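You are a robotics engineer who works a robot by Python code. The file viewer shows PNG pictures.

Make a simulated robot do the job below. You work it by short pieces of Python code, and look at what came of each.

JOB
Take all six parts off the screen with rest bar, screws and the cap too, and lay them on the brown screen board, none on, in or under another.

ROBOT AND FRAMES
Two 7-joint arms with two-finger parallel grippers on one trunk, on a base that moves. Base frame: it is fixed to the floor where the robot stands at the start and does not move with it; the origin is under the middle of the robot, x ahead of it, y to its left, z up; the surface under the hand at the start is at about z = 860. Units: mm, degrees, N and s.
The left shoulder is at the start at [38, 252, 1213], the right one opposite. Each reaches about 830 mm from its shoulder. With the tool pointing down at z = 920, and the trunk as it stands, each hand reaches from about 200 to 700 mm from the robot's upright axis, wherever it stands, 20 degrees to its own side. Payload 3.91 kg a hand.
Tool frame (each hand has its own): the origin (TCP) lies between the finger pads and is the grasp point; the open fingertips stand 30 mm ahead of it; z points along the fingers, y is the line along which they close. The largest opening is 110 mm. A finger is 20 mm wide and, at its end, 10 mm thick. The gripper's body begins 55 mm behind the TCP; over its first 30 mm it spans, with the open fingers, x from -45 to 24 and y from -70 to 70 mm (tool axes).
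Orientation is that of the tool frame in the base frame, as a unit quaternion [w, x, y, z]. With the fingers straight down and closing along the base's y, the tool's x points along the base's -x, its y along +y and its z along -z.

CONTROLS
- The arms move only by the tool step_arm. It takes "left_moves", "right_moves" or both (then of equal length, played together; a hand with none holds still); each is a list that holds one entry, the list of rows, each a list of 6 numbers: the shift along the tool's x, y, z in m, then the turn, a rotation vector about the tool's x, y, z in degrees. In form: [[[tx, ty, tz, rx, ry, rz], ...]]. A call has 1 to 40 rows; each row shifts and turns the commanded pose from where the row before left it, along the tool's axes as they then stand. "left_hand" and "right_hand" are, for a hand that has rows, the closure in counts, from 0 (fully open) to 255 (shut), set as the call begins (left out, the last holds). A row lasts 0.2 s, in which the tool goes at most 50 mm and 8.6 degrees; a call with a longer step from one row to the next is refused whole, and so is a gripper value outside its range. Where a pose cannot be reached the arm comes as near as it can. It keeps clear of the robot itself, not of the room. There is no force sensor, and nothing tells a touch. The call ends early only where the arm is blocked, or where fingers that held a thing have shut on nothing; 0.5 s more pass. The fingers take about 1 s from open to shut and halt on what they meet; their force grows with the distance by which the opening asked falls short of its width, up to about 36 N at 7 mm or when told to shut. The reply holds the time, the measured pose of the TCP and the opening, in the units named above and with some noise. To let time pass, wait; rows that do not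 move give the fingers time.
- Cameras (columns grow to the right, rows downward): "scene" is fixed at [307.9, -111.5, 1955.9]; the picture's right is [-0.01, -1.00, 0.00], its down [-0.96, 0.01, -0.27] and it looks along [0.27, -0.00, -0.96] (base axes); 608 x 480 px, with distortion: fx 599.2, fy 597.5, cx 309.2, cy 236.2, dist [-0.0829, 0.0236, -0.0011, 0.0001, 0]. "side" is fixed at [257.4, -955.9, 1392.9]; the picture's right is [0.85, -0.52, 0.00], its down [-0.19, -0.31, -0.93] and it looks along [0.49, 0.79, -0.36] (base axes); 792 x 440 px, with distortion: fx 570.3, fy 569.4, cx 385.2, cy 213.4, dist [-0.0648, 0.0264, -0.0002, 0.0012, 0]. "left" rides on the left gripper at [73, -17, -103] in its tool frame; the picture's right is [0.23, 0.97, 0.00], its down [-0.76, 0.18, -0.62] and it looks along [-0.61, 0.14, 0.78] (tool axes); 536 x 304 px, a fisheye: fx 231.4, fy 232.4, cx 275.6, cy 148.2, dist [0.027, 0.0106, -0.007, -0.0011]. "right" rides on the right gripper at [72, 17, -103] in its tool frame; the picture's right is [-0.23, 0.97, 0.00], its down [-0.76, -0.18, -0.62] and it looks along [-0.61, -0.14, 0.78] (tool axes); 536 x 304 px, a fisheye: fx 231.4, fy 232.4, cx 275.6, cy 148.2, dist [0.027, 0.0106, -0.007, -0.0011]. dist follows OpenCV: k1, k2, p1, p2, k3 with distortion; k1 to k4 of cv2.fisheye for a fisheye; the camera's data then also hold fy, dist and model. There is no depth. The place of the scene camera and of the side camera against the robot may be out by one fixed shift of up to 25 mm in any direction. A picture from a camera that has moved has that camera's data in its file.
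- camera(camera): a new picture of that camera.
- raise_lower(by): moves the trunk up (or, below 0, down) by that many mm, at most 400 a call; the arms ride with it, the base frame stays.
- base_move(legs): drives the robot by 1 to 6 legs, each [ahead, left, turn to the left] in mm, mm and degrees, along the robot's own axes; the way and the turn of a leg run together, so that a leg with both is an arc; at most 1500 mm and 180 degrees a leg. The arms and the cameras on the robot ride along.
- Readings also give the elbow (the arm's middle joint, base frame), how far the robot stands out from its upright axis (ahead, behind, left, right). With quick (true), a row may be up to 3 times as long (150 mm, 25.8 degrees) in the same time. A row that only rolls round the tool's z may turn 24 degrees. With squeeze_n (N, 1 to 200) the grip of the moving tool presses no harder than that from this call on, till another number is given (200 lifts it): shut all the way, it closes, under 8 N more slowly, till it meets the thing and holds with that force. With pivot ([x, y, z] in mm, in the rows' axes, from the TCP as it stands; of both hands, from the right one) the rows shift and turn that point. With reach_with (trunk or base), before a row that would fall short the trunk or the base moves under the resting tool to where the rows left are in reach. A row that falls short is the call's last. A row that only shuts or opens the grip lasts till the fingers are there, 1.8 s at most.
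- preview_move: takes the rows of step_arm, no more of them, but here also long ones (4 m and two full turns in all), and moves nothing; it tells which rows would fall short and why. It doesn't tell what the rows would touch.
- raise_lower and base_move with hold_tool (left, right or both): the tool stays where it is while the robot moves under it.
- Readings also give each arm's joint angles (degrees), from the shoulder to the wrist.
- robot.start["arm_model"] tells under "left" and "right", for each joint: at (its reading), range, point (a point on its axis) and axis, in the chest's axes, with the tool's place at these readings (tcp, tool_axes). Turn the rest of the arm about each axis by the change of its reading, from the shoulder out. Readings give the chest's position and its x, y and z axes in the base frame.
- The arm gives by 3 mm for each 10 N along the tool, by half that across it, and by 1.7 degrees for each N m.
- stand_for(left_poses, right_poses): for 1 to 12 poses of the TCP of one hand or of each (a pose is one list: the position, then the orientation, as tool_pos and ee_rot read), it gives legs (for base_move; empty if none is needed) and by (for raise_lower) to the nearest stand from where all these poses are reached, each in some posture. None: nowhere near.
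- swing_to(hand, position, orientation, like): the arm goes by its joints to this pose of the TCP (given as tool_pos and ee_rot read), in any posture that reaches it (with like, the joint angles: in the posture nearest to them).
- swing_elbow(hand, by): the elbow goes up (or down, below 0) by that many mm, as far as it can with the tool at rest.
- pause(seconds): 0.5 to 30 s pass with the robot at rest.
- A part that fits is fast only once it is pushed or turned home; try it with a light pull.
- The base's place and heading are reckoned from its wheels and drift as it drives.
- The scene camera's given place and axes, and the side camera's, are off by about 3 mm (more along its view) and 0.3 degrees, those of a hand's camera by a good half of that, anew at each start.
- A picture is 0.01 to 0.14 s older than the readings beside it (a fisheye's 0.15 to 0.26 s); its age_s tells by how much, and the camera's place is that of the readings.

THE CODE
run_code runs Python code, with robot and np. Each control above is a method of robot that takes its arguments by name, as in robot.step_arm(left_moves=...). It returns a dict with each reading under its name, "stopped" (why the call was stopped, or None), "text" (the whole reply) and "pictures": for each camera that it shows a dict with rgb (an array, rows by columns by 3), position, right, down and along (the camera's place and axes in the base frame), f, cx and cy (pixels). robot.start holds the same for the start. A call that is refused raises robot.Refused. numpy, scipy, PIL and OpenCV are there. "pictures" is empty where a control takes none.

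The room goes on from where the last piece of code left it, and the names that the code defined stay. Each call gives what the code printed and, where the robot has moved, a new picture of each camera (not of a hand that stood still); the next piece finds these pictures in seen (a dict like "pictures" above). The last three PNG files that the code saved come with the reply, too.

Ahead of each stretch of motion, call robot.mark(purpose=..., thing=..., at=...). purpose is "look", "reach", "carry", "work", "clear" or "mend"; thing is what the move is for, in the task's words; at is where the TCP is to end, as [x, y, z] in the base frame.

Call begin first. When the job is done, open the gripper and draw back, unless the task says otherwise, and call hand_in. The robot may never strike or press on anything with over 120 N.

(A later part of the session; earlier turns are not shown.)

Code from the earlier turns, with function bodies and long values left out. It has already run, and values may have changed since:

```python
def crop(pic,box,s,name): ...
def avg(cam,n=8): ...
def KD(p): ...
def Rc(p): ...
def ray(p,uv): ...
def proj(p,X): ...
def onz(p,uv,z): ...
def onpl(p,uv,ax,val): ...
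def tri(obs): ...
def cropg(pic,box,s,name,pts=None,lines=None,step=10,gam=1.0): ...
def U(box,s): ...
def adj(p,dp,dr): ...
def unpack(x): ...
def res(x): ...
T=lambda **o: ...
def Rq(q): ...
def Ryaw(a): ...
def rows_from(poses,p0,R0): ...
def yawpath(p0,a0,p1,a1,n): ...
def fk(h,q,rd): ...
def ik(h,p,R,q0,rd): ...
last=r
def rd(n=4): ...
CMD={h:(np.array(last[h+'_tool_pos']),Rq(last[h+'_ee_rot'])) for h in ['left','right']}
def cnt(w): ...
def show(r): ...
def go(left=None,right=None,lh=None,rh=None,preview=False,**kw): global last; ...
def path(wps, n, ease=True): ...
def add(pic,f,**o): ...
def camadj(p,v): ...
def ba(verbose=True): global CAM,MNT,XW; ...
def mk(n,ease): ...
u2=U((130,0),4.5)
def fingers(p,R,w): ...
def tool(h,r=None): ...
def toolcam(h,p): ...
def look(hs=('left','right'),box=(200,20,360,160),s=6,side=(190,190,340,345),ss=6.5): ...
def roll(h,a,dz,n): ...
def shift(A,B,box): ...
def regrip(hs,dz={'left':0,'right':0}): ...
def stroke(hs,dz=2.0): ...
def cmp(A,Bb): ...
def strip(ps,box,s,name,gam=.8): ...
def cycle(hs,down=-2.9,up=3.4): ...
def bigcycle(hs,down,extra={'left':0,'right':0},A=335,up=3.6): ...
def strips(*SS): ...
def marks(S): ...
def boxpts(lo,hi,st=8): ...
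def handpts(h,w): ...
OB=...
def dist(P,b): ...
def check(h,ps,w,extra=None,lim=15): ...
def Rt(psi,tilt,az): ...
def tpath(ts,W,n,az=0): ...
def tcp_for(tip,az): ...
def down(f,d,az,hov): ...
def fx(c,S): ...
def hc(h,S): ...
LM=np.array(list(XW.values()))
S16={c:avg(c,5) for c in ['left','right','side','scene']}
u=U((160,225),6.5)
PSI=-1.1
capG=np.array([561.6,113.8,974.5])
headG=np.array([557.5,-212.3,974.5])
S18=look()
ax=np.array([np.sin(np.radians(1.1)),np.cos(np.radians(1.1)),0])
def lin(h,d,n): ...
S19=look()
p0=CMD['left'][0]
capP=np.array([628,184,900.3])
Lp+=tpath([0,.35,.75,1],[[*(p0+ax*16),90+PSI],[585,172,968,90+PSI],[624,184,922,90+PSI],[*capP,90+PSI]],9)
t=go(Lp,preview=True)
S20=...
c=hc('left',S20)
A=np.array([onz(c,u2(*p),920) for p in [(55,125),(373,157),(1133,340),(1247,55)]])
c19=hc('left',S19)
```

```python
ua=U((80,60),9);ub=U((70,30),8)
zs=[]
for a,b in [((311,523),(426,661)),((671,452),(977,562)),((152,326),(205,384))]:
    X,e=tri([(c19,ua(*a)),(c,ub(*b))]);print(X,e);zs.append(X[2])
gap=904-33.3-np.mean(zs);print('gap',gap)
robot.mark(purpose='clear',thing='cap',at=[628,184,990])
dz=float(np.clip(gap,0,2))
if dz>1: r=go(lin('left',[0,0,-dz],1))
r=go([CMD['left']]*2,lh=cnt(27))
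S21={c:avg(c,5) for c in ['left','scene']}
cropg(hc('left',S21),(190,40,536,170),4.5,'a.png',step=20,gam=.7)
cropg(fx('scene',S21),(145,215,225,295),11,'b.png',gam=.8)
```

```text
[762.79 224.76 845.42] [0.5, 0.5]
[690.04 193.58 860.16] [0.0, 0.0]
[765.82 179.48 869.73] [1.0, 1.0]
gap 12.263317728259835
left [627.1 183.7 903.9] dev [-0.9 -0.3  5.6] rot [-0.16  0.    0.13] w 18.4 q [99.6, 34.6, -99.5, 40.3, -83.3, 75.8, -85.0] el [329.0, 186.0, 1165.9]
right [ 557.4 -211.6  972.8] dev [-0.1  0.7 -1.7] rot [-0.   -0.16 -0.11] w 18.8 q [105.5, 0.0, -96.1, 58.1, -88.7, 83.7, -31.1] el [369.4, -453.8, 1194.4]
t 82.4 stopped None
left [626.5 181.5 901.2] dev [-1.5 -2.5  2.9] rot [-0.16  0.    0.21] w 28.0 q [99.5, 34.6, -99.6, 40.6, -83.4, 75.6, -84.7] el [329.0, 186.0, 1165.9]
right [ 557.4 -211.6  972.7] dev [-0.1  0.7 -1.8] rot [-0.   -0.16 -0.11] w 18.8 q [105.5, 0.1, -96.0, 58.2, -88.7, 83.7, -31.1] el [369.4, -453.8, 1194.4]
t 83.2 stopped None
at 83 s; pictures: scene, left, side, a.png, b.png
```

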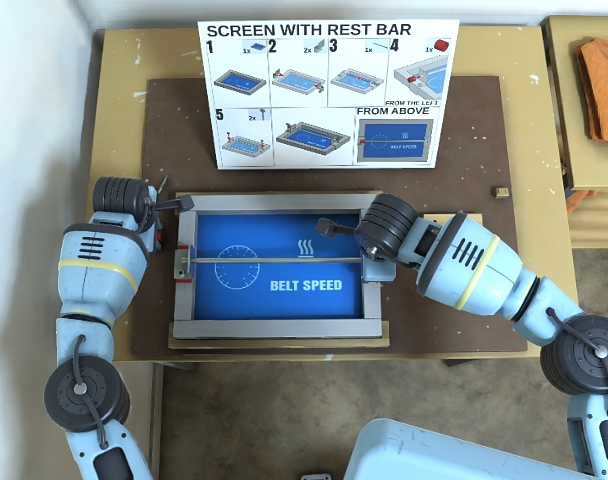

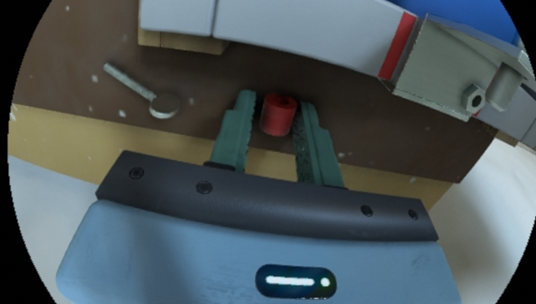

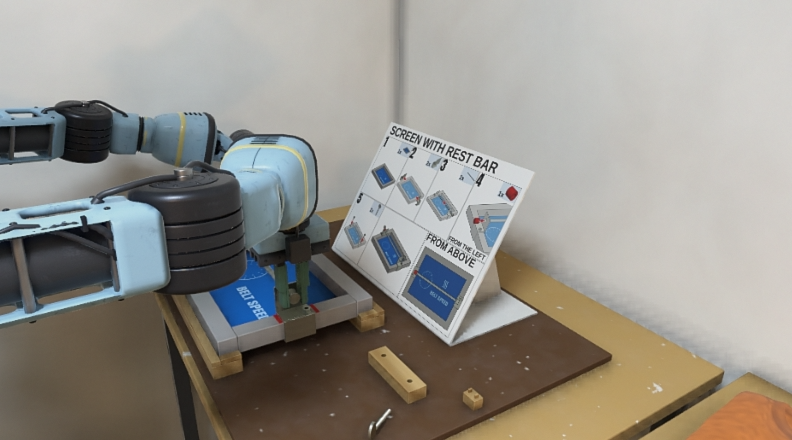

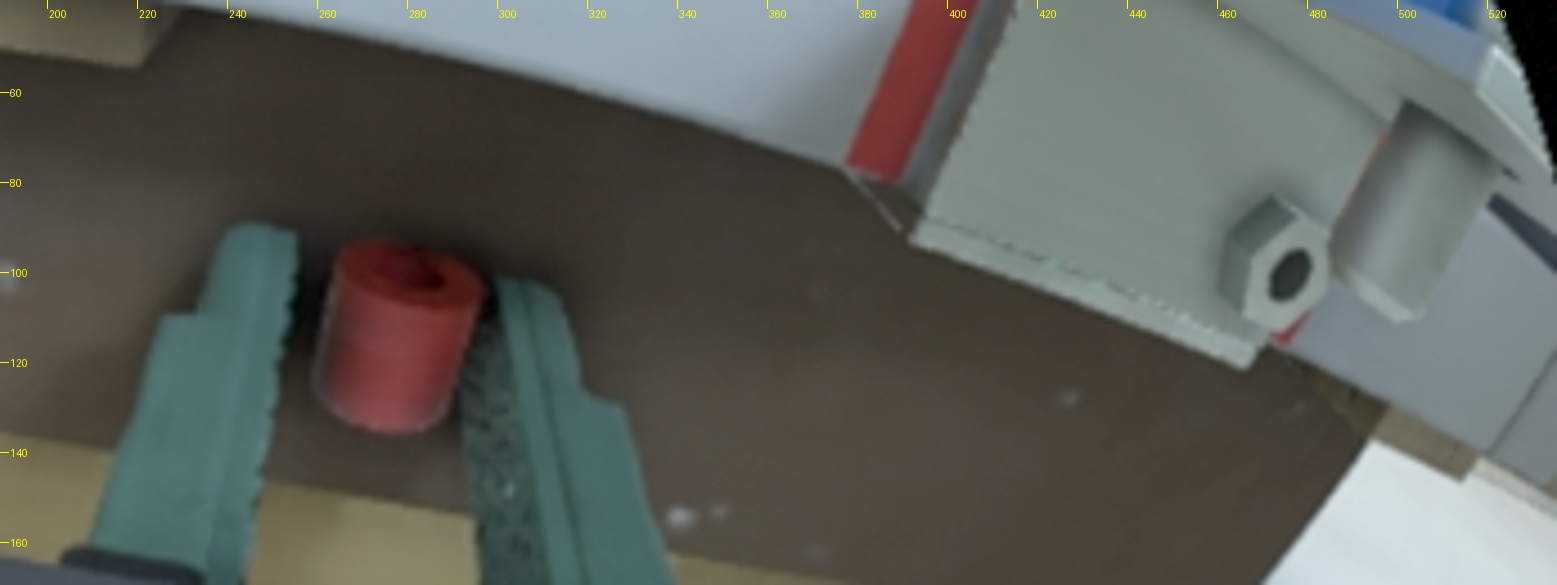

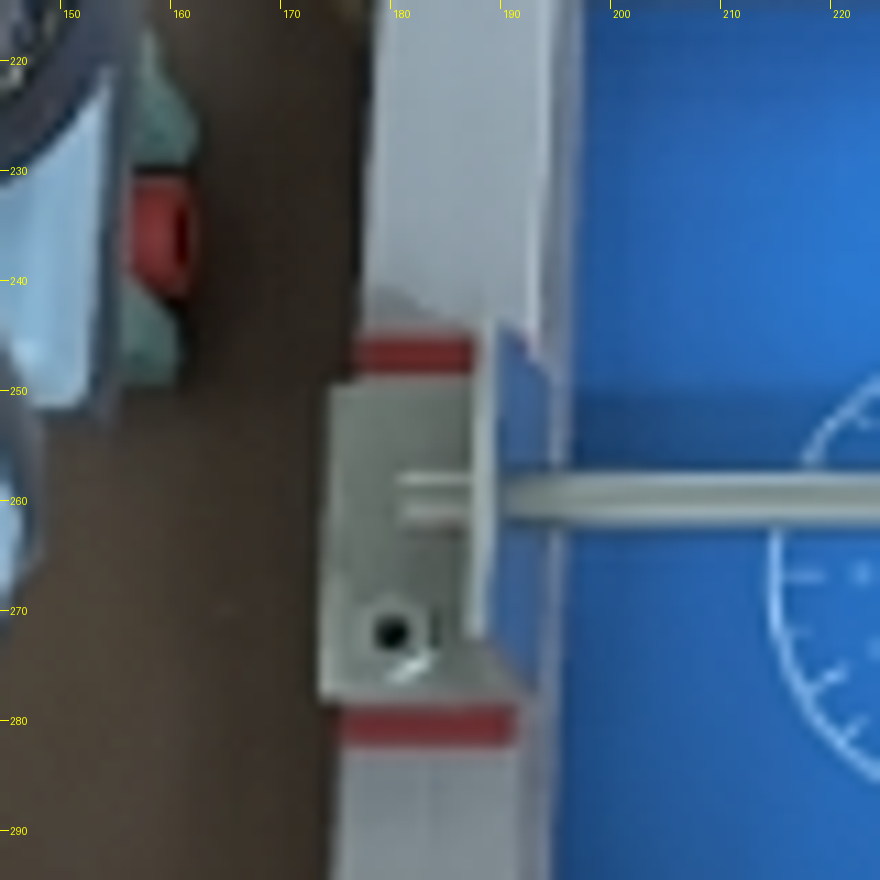

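```python
del OB['cap'];del OB['head'];OB['capP']=((616,170,868),(637,195,890))
p0=CMD['left'][0];upL=np.array([562.8,100.3,1008])
Lp=tpath([0,.25,.6,1],[[*p0,90+PSI],[*(p0+[0,0,42]),92+PSI],[600,158,1002,134],[*upL,180-.6]],16)
Rp=[CMD['right']]*6+lin('right',-ax*45+[0,0,.5],10)
check('left',Lp,28)
t=go(Lp,Rp,preview=True)
if 'every row' in t:
    robot.mark(purpose='work',thing='rest bar',at=[float(v) for v in headG-ax*330])
    r=go(Lp,Rp)
    S22={c:avg(c,5) for c in ['left','right','side','scene']}
    cropg(fx('scene',S22),(140,165,420,300),5.5,'a.png',pts=LM,gam=.8)
    cropg(hc('right',S22),(190,0,370,150),5,'b.png',step=20,gam=.8)
    cropg(hc('left',S22),(130,0,440,170),4.5,'c.png',step=20,gam=.8)
```

```text
left {('fing', 'board'): (10.6, 0), ('fing', 'capP'): (1.8, 0), ('fing', 'upL'): (7.8, 12)}
 elbow y 187.0 242.0 z min 1169.0 err 0.0 q [ 113.81   46.52 -102.19   79.94  -84.47   83.1    32.56]
 max step 15.734685697263592 9.895354244505693
every row is in reach
Traceback (most recent call last):
  File "code46", line 10, in <module>
    r=go(Lp,Rp)
  File "code12", line 23, in go
    r=robot.step_arm(**a,**kw);CMD.update(ends);last=r;show(r)
Refused: row 7 steps farther than a row can; nothing moved
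at 83 s; pictures: scene, side
```

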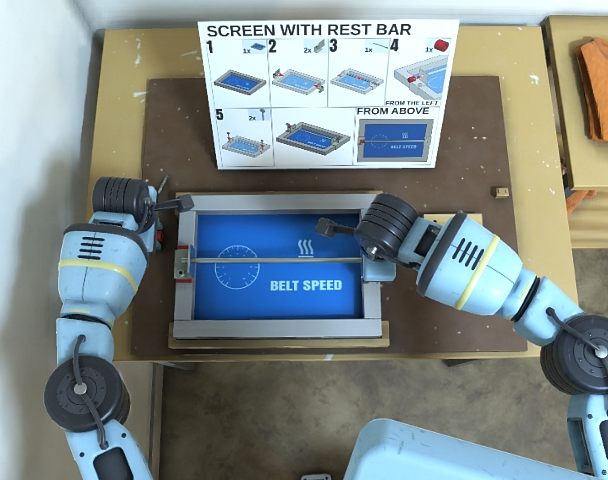

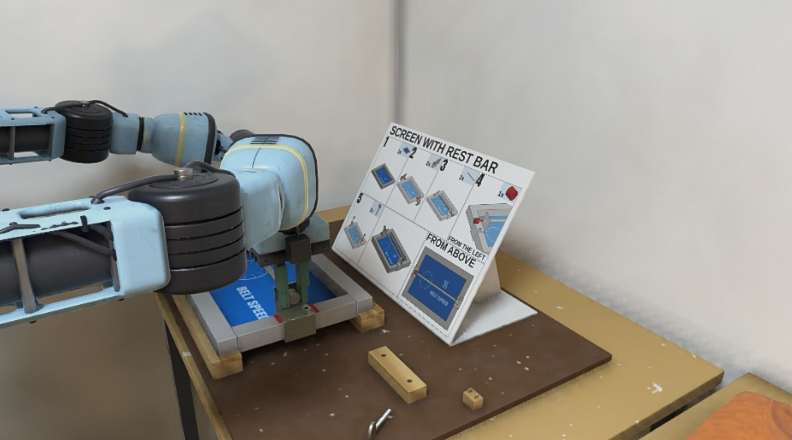

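```python
Lp=tpath([0,.2,.6,1],[[*p0,90+PSI],[*(p0+[0,0,42]),93+PSI],[600,158,1002,135],[*upL,180-.6]],17)
Rp=[CMD['right']]*11+lin('right',-ax*22+[0,0,.5],6)
check('left',Lp,28)
r=go(Lp,Rp)
S22={c:avg(c,5) for c in ['left','right','side','scene']}
cropg(fx('scene',S22),(140,165,420,300),5.5,'a.png',pts=LM,gam=.8)
cropg(hc('right',S22),(190,0,370,150),5,'b.png',step=20,gam=.8)
cropg(hc('left',S22),(130,0,440,170),4.5,'c.png',step=20,gam=.8)
print(shift(S19['side'],S22['side'],(282,325,320,345)),marks(S22)-marks(S19))
```

```text
left {('fing', 'board'): (13.6, 0), ('fing', 'capP'): (1.9, 0), ('fing', 'upL'): (7.7, 13)}
 elbow y 188.0 242.0 z min 1170.0 err 0.0 q [ 113.82   46.52 -102.2    79.94  -84.46   83.1    32.56]
 max step 13.25256736414542 7.877925837275126
left [ 561.6   99.2 1009.5] dev [-1.2 -1.1  1.5] rot [ 0.11 -0.23  0.37] w 27.5 q [115.2, 46.5, -104.3, 80.7, -83.6, 82.1, 33.3] el [291.2, 241.7, 1236.2]
right [ 556.8 -233.7  977.8] dev [-0.28  0.6   2.8 ] rot [-0.08 -0.24 -0.03] w 18.9 q [106.1, 4.0, -96.0, 62.5, -88.8, 83.8, -30.7] el [370.9, -474.1, 1199.4]
t 87.1 stopped None
(array([0.26, 0.06]), 0.995) [[-0.08 -0.11]
 [ 0.54  0.53]
 [ 0.    0.  ]]
at 87 s; pictures: scene, right, left, side, a.png, b.png, c.png
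```

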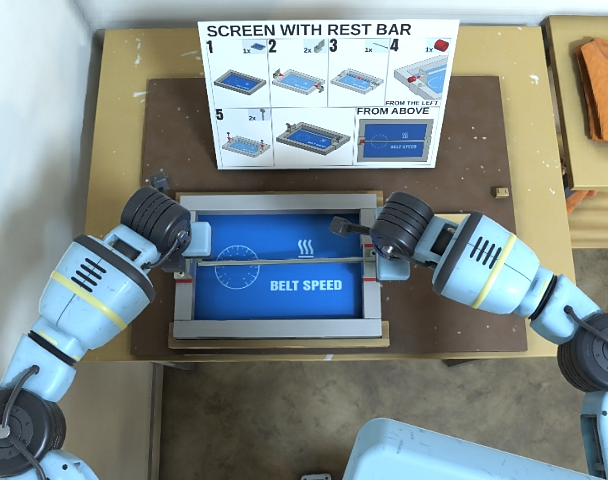

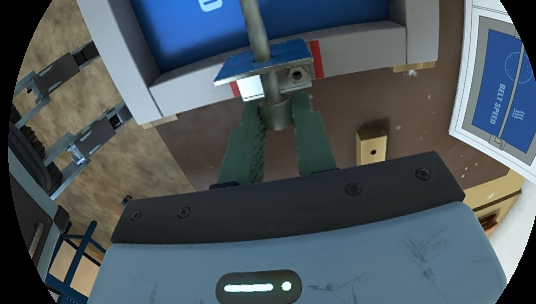

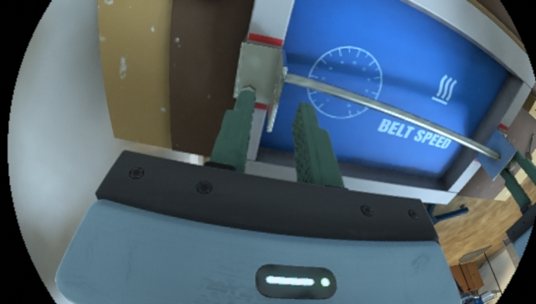

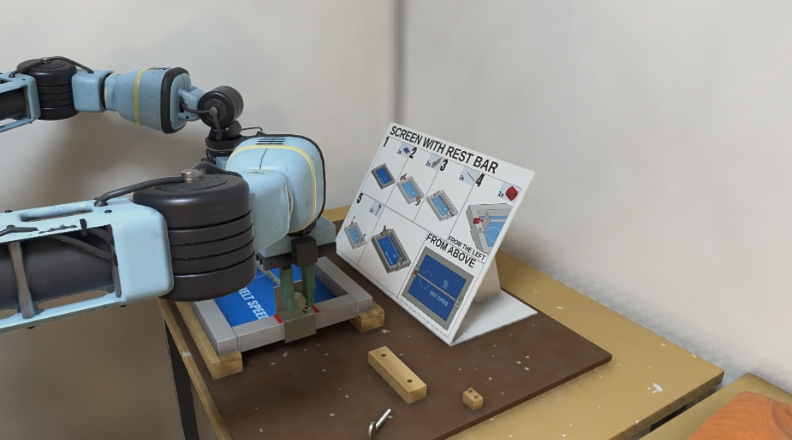

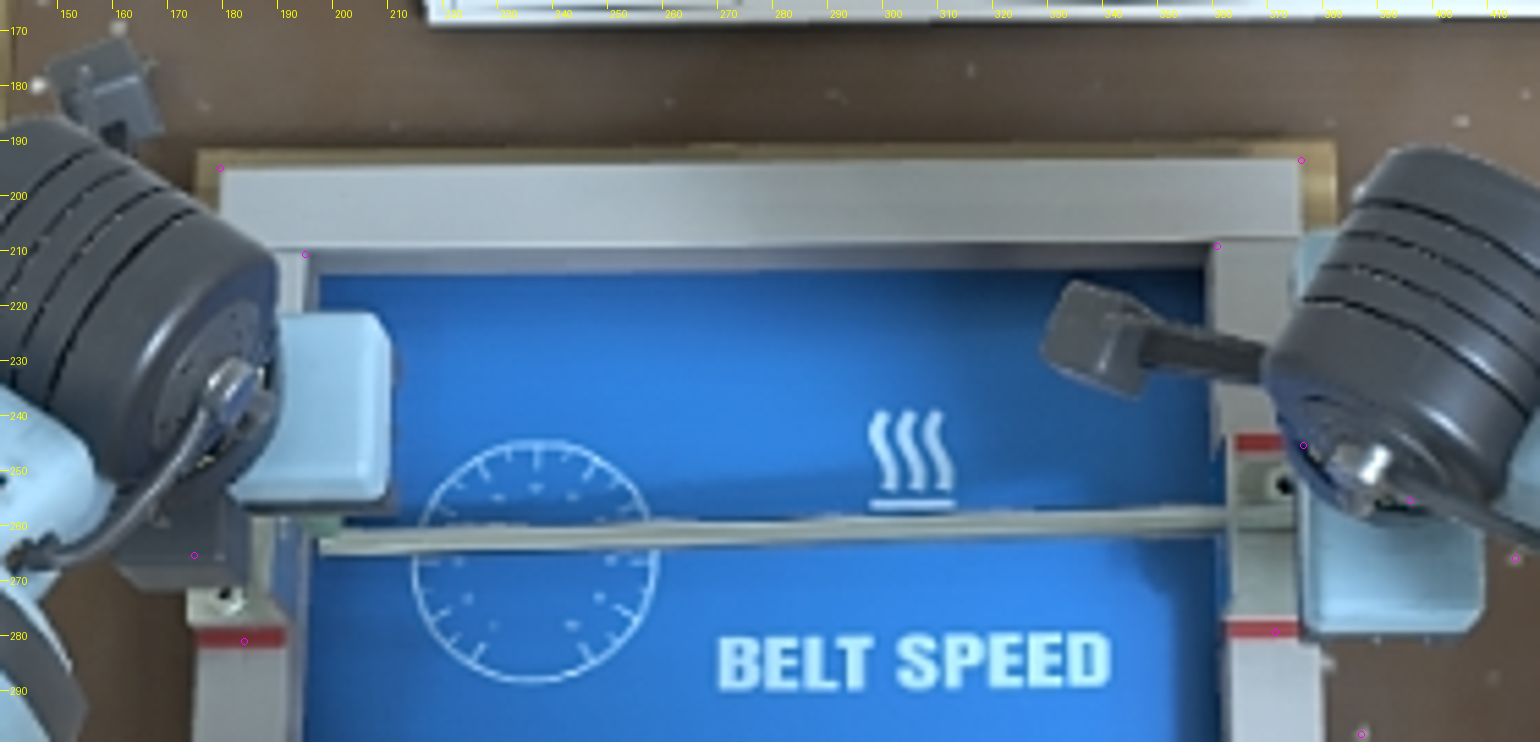

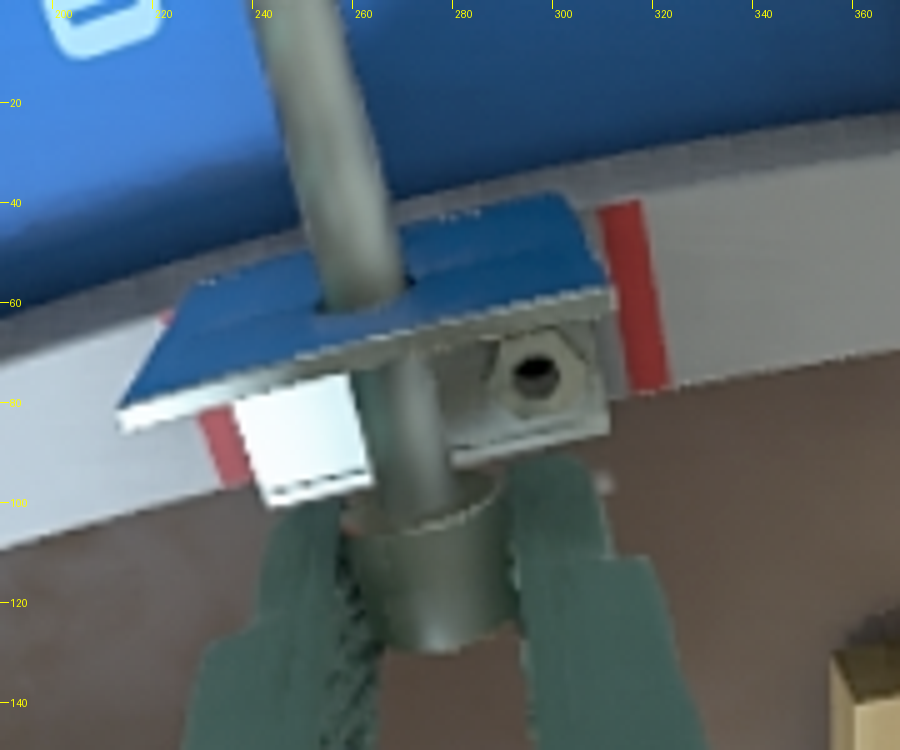

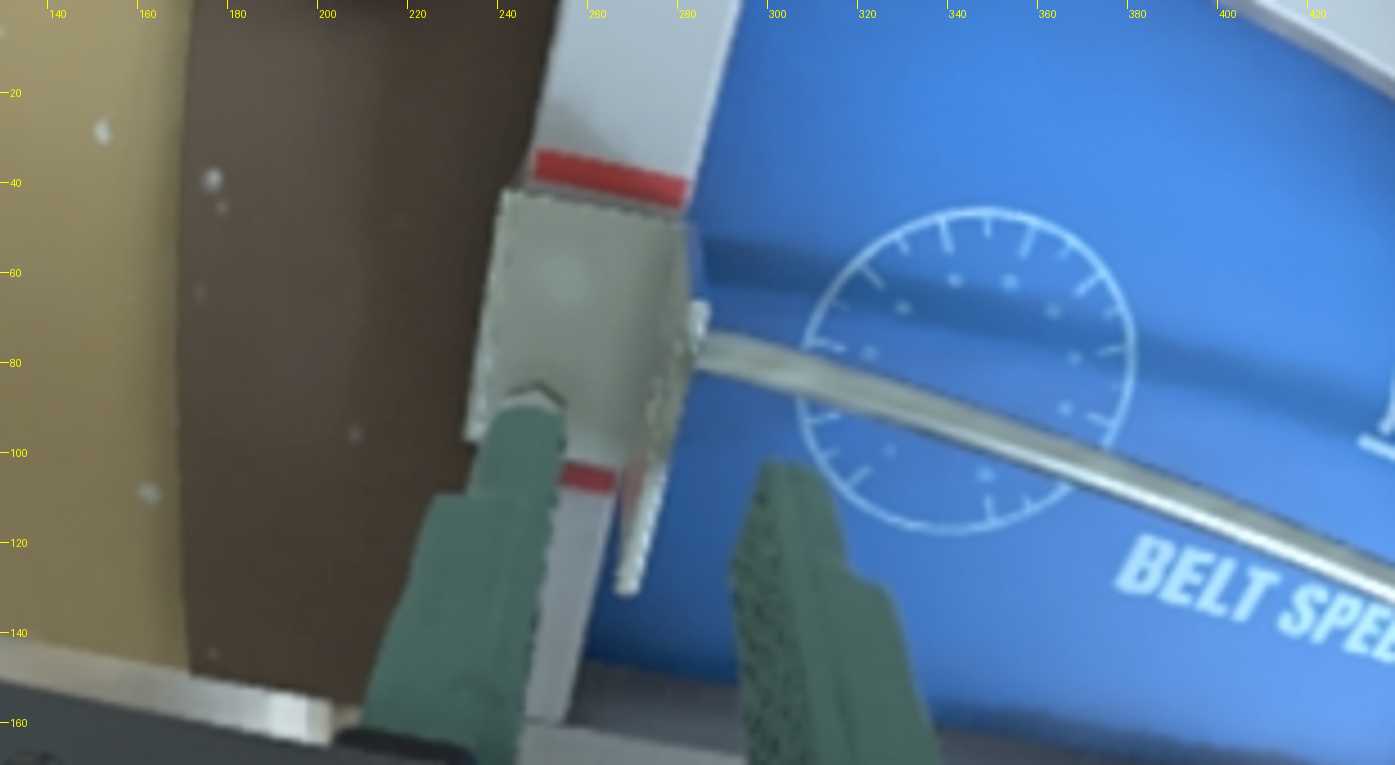

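```python
print('tip',onpl(CAM['scene'],(197.5,263.3),1,93))
OB['bar']=((552,-400,946),(566,-75,957))
TB=20;RLb=Rt(270+PSI,TB,-90+PSI)
barL=np.array([559.0,-94,951.5])
hovLb=barL+[0,0,32]-RLb.apply([0,0,19])
Lp=tpath([0,.5,1],[[*CMD['left'][0],179.4,0],[561,10,1022,224,10],[*hovLb,270+PSI,TB]],14,-90+PSI)
p0,R0=CMD['right'];ds=np.cumsum([6,8,10,12,14]+[14,15,15,15,15,15,14,12,8])
Rp=[(p0-ax*d-[0,0,1.5*min(1,d/50)],R0) for d in ds]
check('left',Lp,28);print(ds[-1])
t=go(Lp,Rp,preview=True)
if 'every row' in t:
    r=go(Lp[:5],Rp[:5])
    Sx={c:avg(c,3) for c in ['scene']};s=shift(S16['scene'],Sx['scene'],(358,240,378,284));print(s)
    if s and abs(s[0][0])<2.5 and not r['stopped']: r=go(Lp[5:],Rp[5:])
    S23={c:avg(c,5) for c in ['left','right','side','scene']}
    cropg(fx('scene',S23),(270,195,520,310),6,'a.png',gam=.8)
    cropg(hc('right',S23),(190,0,370,150),5,'b.png',step=20,gam=.8)
    cropg(hc('left',S23),(190,30,370,180),5,'c.png',pts=[barL,barL+[0,16,0]],lines=fingers(*tool('left')),step=20,gam=.8)
```

```text
tip [562.61  93.   923.58]
left {('fing', 'upL'): (12.7, 0), ('fing', 'bar'): (14.5, 13)}
 elbow y 182.0 240.0 z min 1228.0 err 0.0 q [ 111.98   33.75 -102.51   81.75  -70.11   66.43  132.34]
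 max step 15.26247537625991 6.589219281418911
173
every row is in reach
left [ 560.3   36.5 1022.9] dev [-1.22 -0.01  1.85] rot [0.01 0.25 0.03] w 27.5 q [114.6, 42.9, -101.2, 81.7, -78.1, 80.2, 68.9] el [304.8, 229.1, 1237.5]
right [ 554.6 -285.7  975.9] dev [-1.52 -1.41  2.4 ] rot [ 0.32 -0.17 -0.03] w 18.9 q [106.2, 12.9, -96.0, 70.9, -89.2, 83.2, -31.3] el [367.3, -525.4, 1203.3]
t 88.7 stopped None
(array([-0.54,  0.19]), 0.821)
left [ 560.5  -85.7 1001.4] dev [1.38 1.8  0.05] rot [ 0.13  0.45 -0.05] w 27.5 q [111.3, 33.7, -101.2, 81.2, -70.7, 67.6, 132.3] el [331.6, 180.1, 1226.7]
right [ 554.5 -407.5  974.4] dev [ 0.74 -0.24  0.9 ] rot [ 0.24 -0.25  0.05] w 18.9 q [106.3, 30.2, -96.1, 81.1, -90.1, 82.9, -38.4] el [338.1, -624.4, 1202.2]
t 91.0 stopped None
at 91 s; pictures: scene, right, left, side, a.png, b.png, c.png
```

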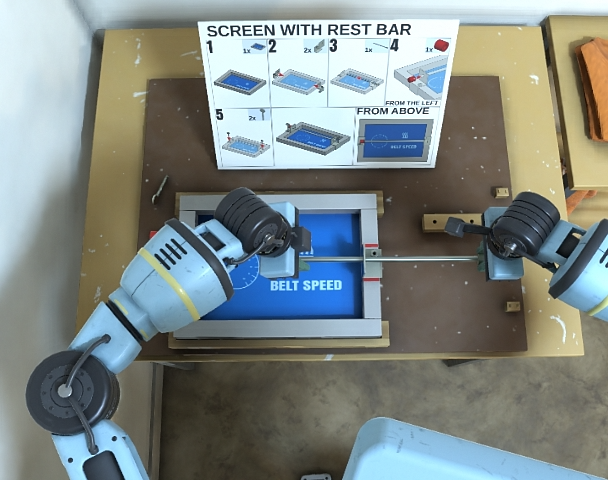

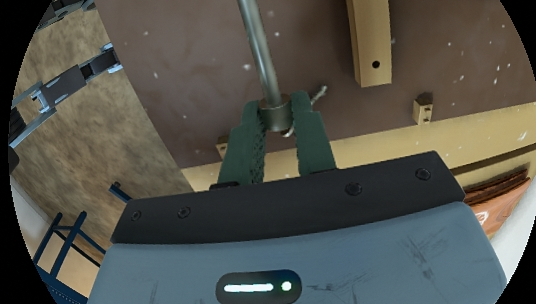

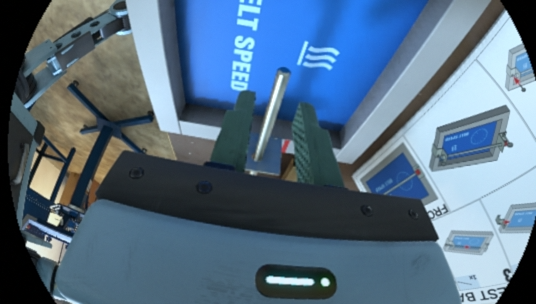

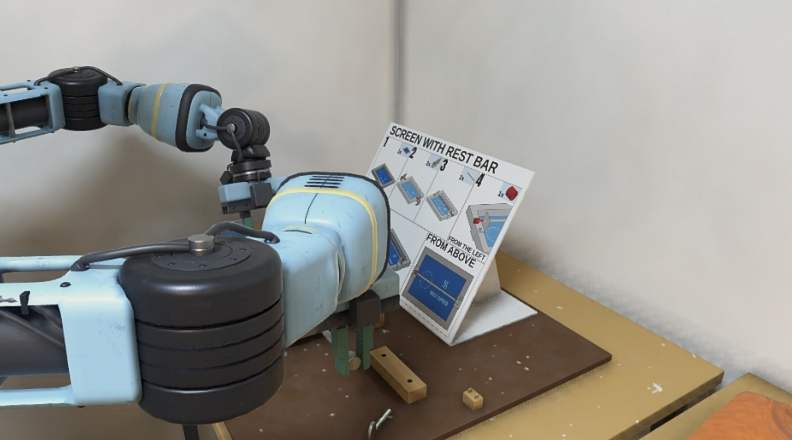

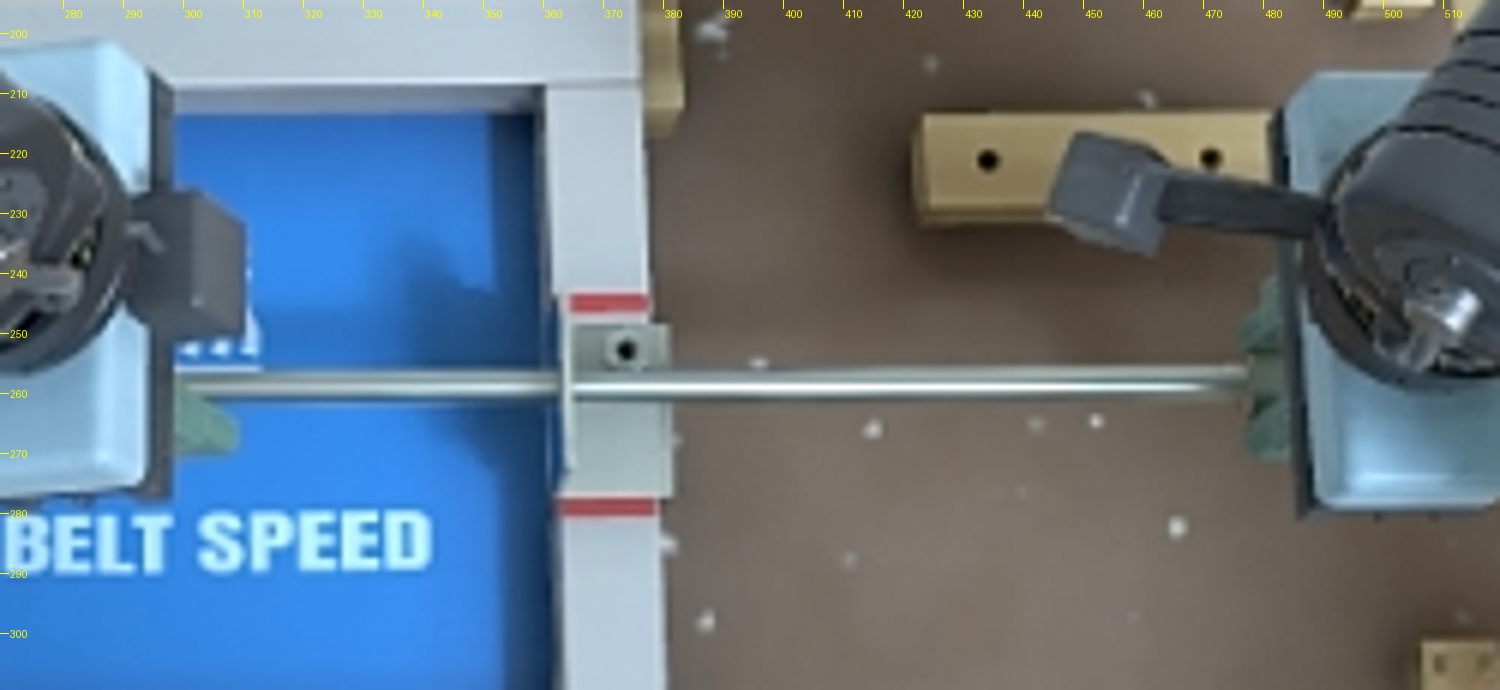

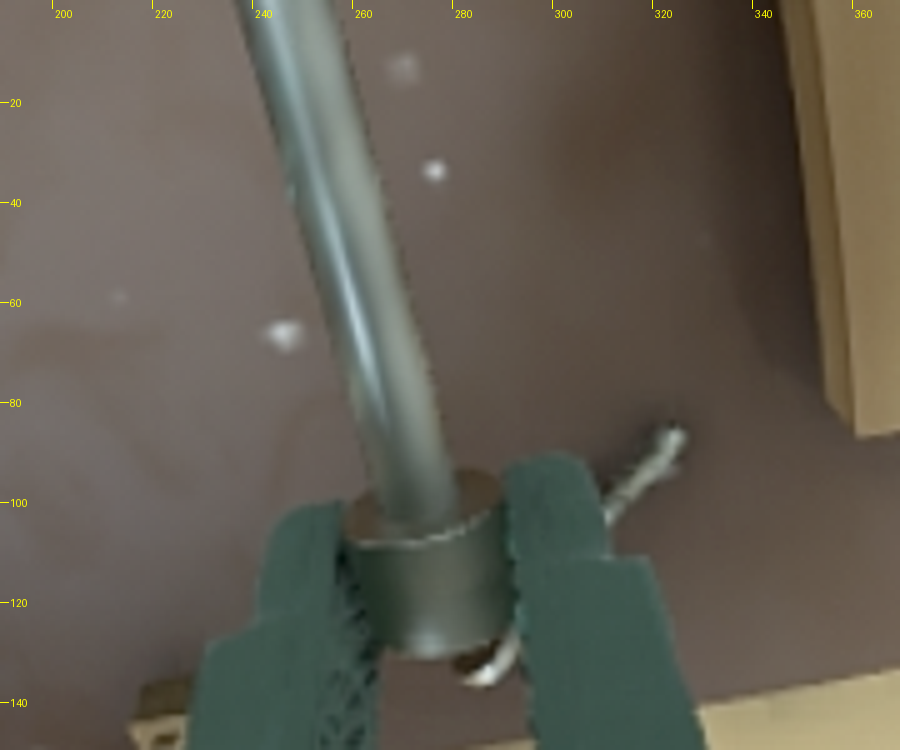

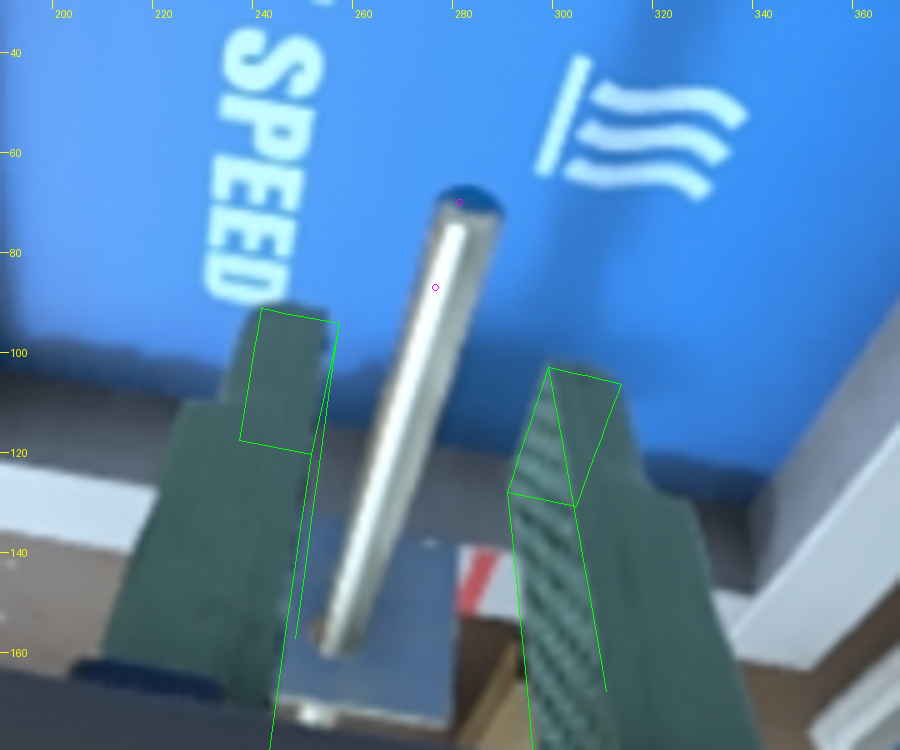

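```python
robot.mark(purpose='reach',thing='rest bar',at=[float(v) for v in hovLb-[0,0,31]])
r=go(lin('left',[0,0,-31],3));assert not r['stopped']
r=go([CMD['left']],lh=255)
assert 6<r['left_gripper_width']<11
comG=np.array([556.0,-265.5,974.7])
Rp=[CMD['right']]+path([[*CMD['right'][0],-90+PSI],[*comG,-90+PSI]],7)
t=go(None,Rp,preview=True)
if 'every row' in t:
    robot.mark(purpose='reach',thing='rest bar',at=[float(v) for v in comG])
    r=go(None,Rp,rh=cnt(30))
S24={c:avg(c,5) for c in ['left','right','side','scene']}
cropg(fx('side',S24),(230,240,400,380),6,'a.png',pts=[[556.5,-265.5,951.5],[554,-411,951.5]],lines=fingers(*tool('right')),gam=.8)
cropg(hc('right',S24),(190,0,370,190),5,'b.png',pts=[[556.5,-265.5,951.5]],lines=fingers(*tool('right')),step=20,gam=.8)
cropg(fx('scene',S24),(270,195,520,310),6,'c.png',pts=[[556.5,-265.5,951.5],[554,-411,951.5]],gam=.8)
```

```text
left [559.3 -88.9 970.2] dev [ 0.18 -1.4  -0.15] rot [ 0.21  0.19 -0.17] w 27.5 q [108.3, 33.1, -102.1, 80.4, -72.3, 64.9, 131.5] el [338.1, 177.0, 1210.5]
right [ 554.5 -407.5  974.5] dev [ 0.74 -0.24  1.  ] rot [ 0.24 -0.25  0.05] w 18.9 q [106.3, 30.2, -96.1, 81.1, -90.1, 82.9, -38.4] el [338.1, -624.4, 1202.2]
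t 92.1 stopped None
left [559.3 -88.9 970.2] dev [ 0.18 -1.4  -0.15] rot [0.29 0.13 0.01] w 8.8 q [108.3, 33.1, -102.1, 80.5, -72.4, 64.8, 131.6] el [338.1, 177.0, 1210.5]
right [ 554.5 -407.4  974.3] dev [ 0.74 -0.14  0.8 ] rot [ 0.24 -0.08  0.05] w 18.9 q [106.3, 30.2, -96.1, 81.0, -90.0, 82.9, -38.5] el [338.1, -624.4, 1202.2]
t 92.9 stopped None
every row is in reach
left [559.3 -88.9 970.4] dev [ 0.18 -1.4   0.05] rot [ 0.23  0.2  -0.09] w 8.8 q [108.5, 33.1, -102.1, 80.5, -72.4, 64.9, 131.7] el [338.1, 177.0, 1210.5]
right [ 557.3 -263.7  972.8] dev [ 1.3  1.8 -1.9] rot [ 0.08  0.08 -0.03] w 30.3 q [105.9, 9.3, -96.0, 67.5, -89.1, 83.4, -31.1] el [368.1, -510.2, 1200.3]
t 95.2 stopped None
at 95 s; pictures: scene, right, left, side, a.png, b.png, c.png
```

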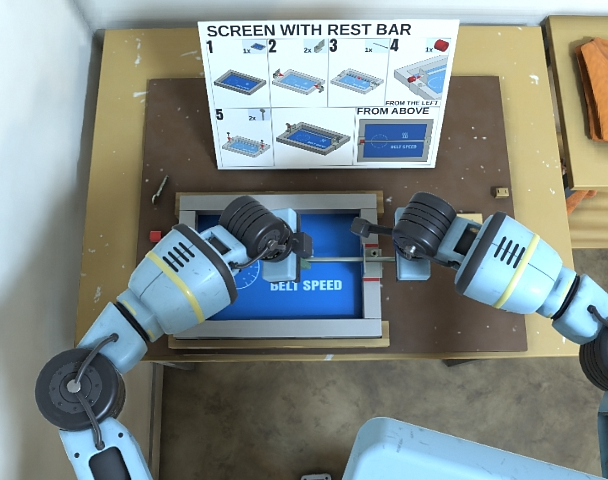

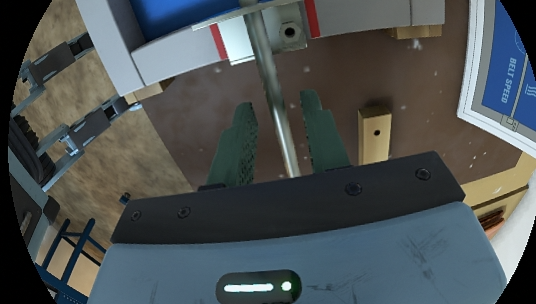

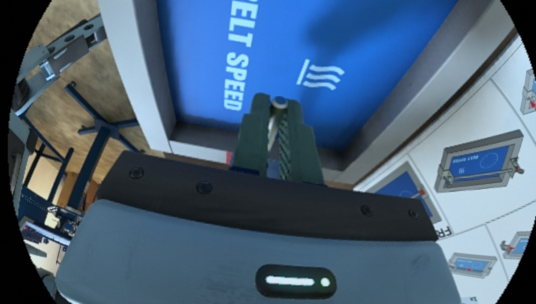

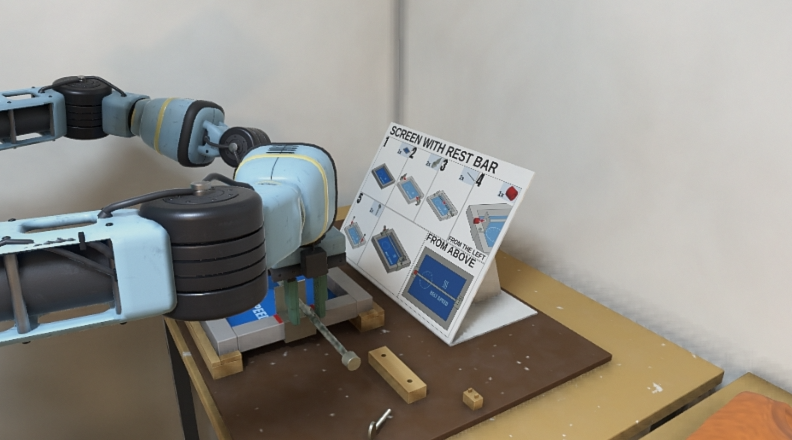

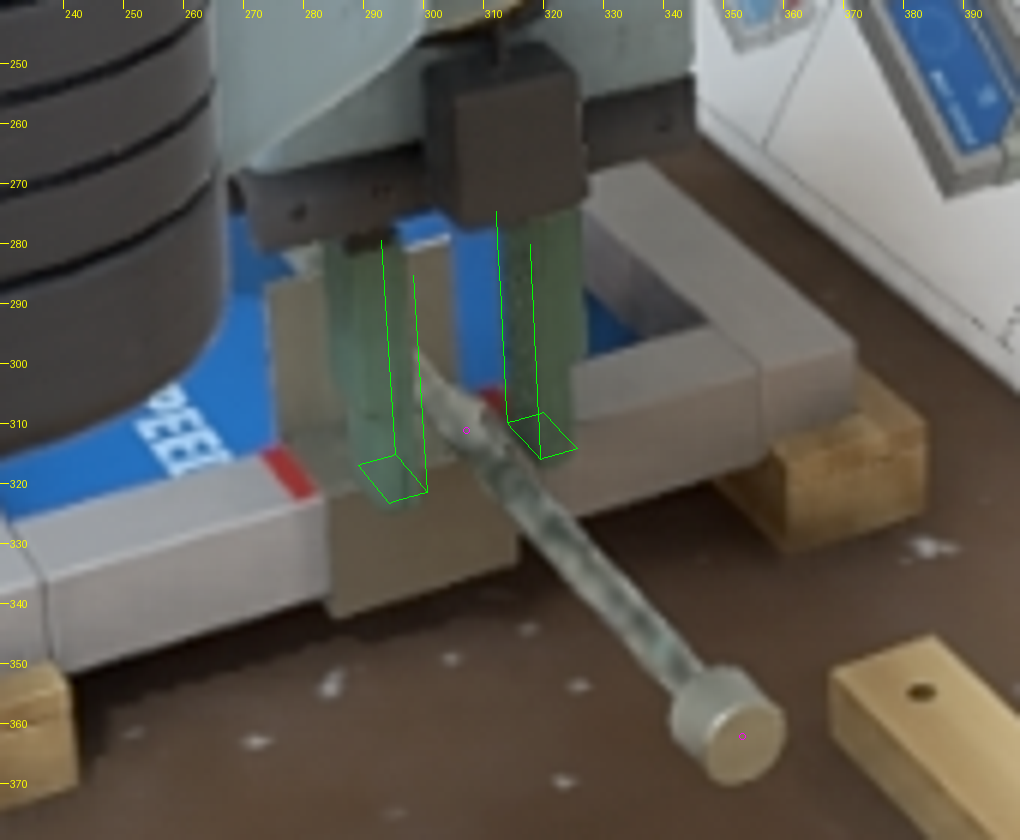

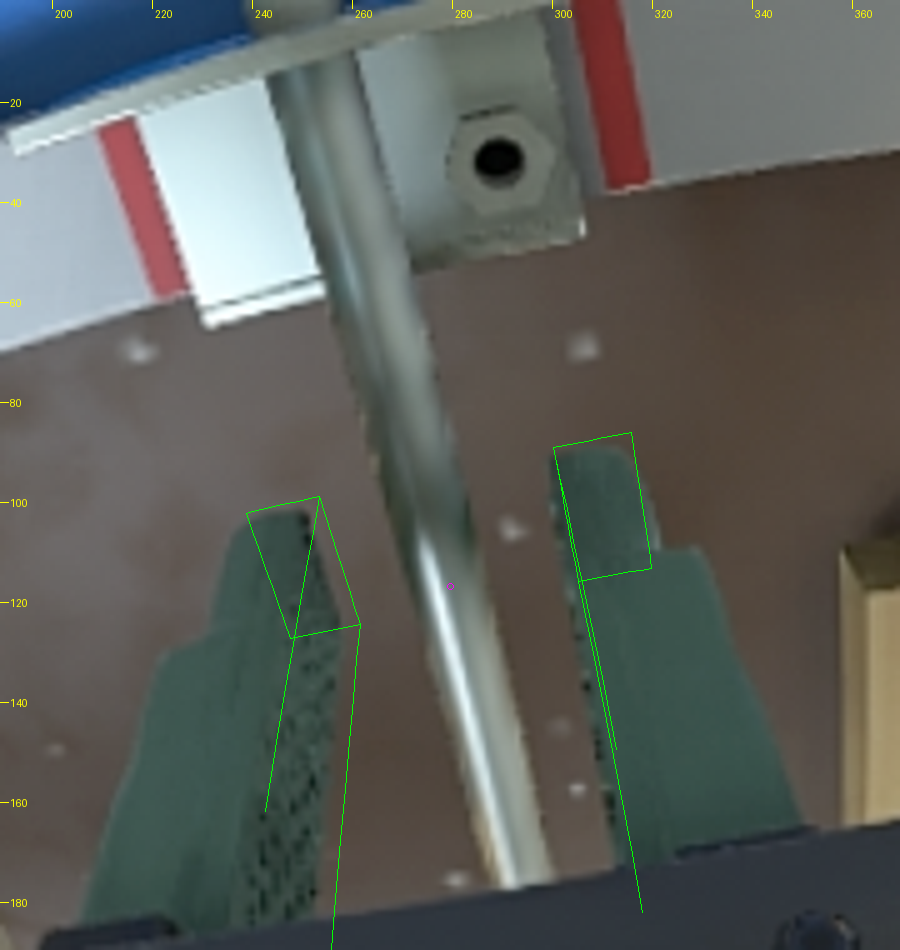

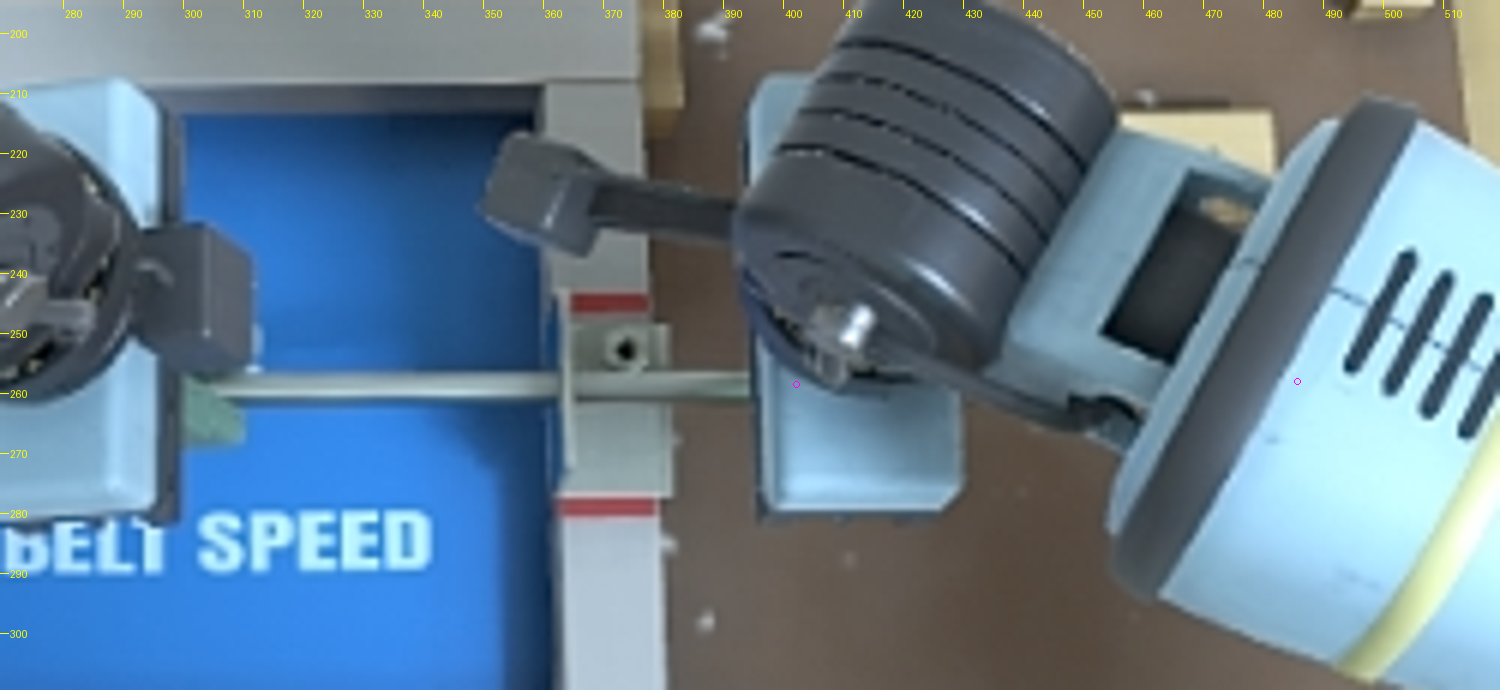

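```python
r=go(None,lin('right',[0,-.5,1.8],1));r=go(None,[CMD['right']],rh=255)
assert 6<r['right_gripper_width']<11
SG={c:avg(c,5) for c in ['right','side']}
robot.mark(purpose='work',thing='rest bar',at=[float(v) for v in CMD['right'][0]-ax*138])
p0=CMD['left'][0]
Lp=[CMD['left']]+tpath([0,.18,.6,1],[[*p0,270+PSI,TB],[*(p0+[0,22,26]),265+PSI,TB-1],[561,20,1020,222,9],[*upL,179.4,0]],15,-90+PSI)
Rp=[CMD['right']]*3+path([[*CMD['right'][0],-90+PSI],[*(CMD['right'][0]-ax*138-[0,0,.8]),-90+PSI]],13)
check('left',Lp,28)
t=go(Lp,Rp,preview=True)
if 'every row' in t: r=go(Lp,Rp,lh=cnt(28))
S25={c:avg(c,5) for c in ['left','right','side','scene']}
pp=CMD['right'][0]-[0,0,24.5];ends=[pp+ax*187,pp-ax*146]
cropg(fx('side',S25),(250,250,460,440),5,'a.png',pts=ends,lines=fingers(*tool('right')),gam=.8)
cropg(fx('scene',S25),(340,195,590,310),6,'b.png',pts=ends,gam=.8)
cropg(hc('left',S25),(130,0,440,170),4.5,'c.png',step=20,gam=.8)
```

```text
left [559.3 -88.9 970.5] dev [ 0.18 -1.4   0.15] rot [ 0.23  0.2  -0.09] w 8.8 q [108.5, 33.1, -102.1, 80.5, -72.4, 64.9, 131.7] el [338.1, 177.0, 1210.5]
right [ 556.7 -265.8  974.8] dev [ 0.7  0.2 -1.7] rot [ 0.16 -0.   -0.03] w 30.3 q [106.1, 9.4, -95.9, 67.6, -89.1, 83.4, -31.2] el [368.8, -506.4, 1198.7]
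t 95.8 stopped None
left [559.4 -88.9 970.4] dev [ 0.28 -1.4   0.05] rot [ 0.29  0.29 -0.02] w 8.8 q [108.5, 33.1, -102.1, 80.5, -72.4, 64.9, 131.8] el [338.1, 177.0, 1210.5]
right [ 556.6 -265.8  974.7] dev [ 0.6  0.2 -1.8] rot [ 0.16 -0.    0.05] w 8.7 q [106.1, 9.4, -95.9, 67.6, -89.1, 83.4, -31.2] el [368.8, -506.4, 1198.7]
t 96.5 stopped None
left {('fing', 'bar'): (6.5, 1), ('fing', 'upL'): (12.8, 14)}
 elbow y 180.0 243.0 z min 1209.0 err 0.0 q [ 114.63   46.5  -103.49   80.26  -83.86   82.47   32.72]
 max step 15.175850091821742 8.10834325088768
every row is in reach
left [ 560.8   98.7 1008.4] dev [-2.  -1.6  0.4] rot [ 0.11 -0.    0.03] w 28.0 q [115.3, 46.7, -104.3, 81.1, -83.6, 82.2, 33.3] el [289.8, 243.5, 1235.9]
right [ 550.3 -403.5  975.6] dev [-3.05  0.47 -0.1 ] rot [ 0.16 -0.   -0.03] w 8.7 q [107.3, 30.1, -97.3, 81.9, -89.2, 82.3, -37.7] el [340.7, -624.2, 1205.8]
t 100.4 stopped None
at 100 s; pictures: scene, right, left, side, a.png, b.png, c.png
```

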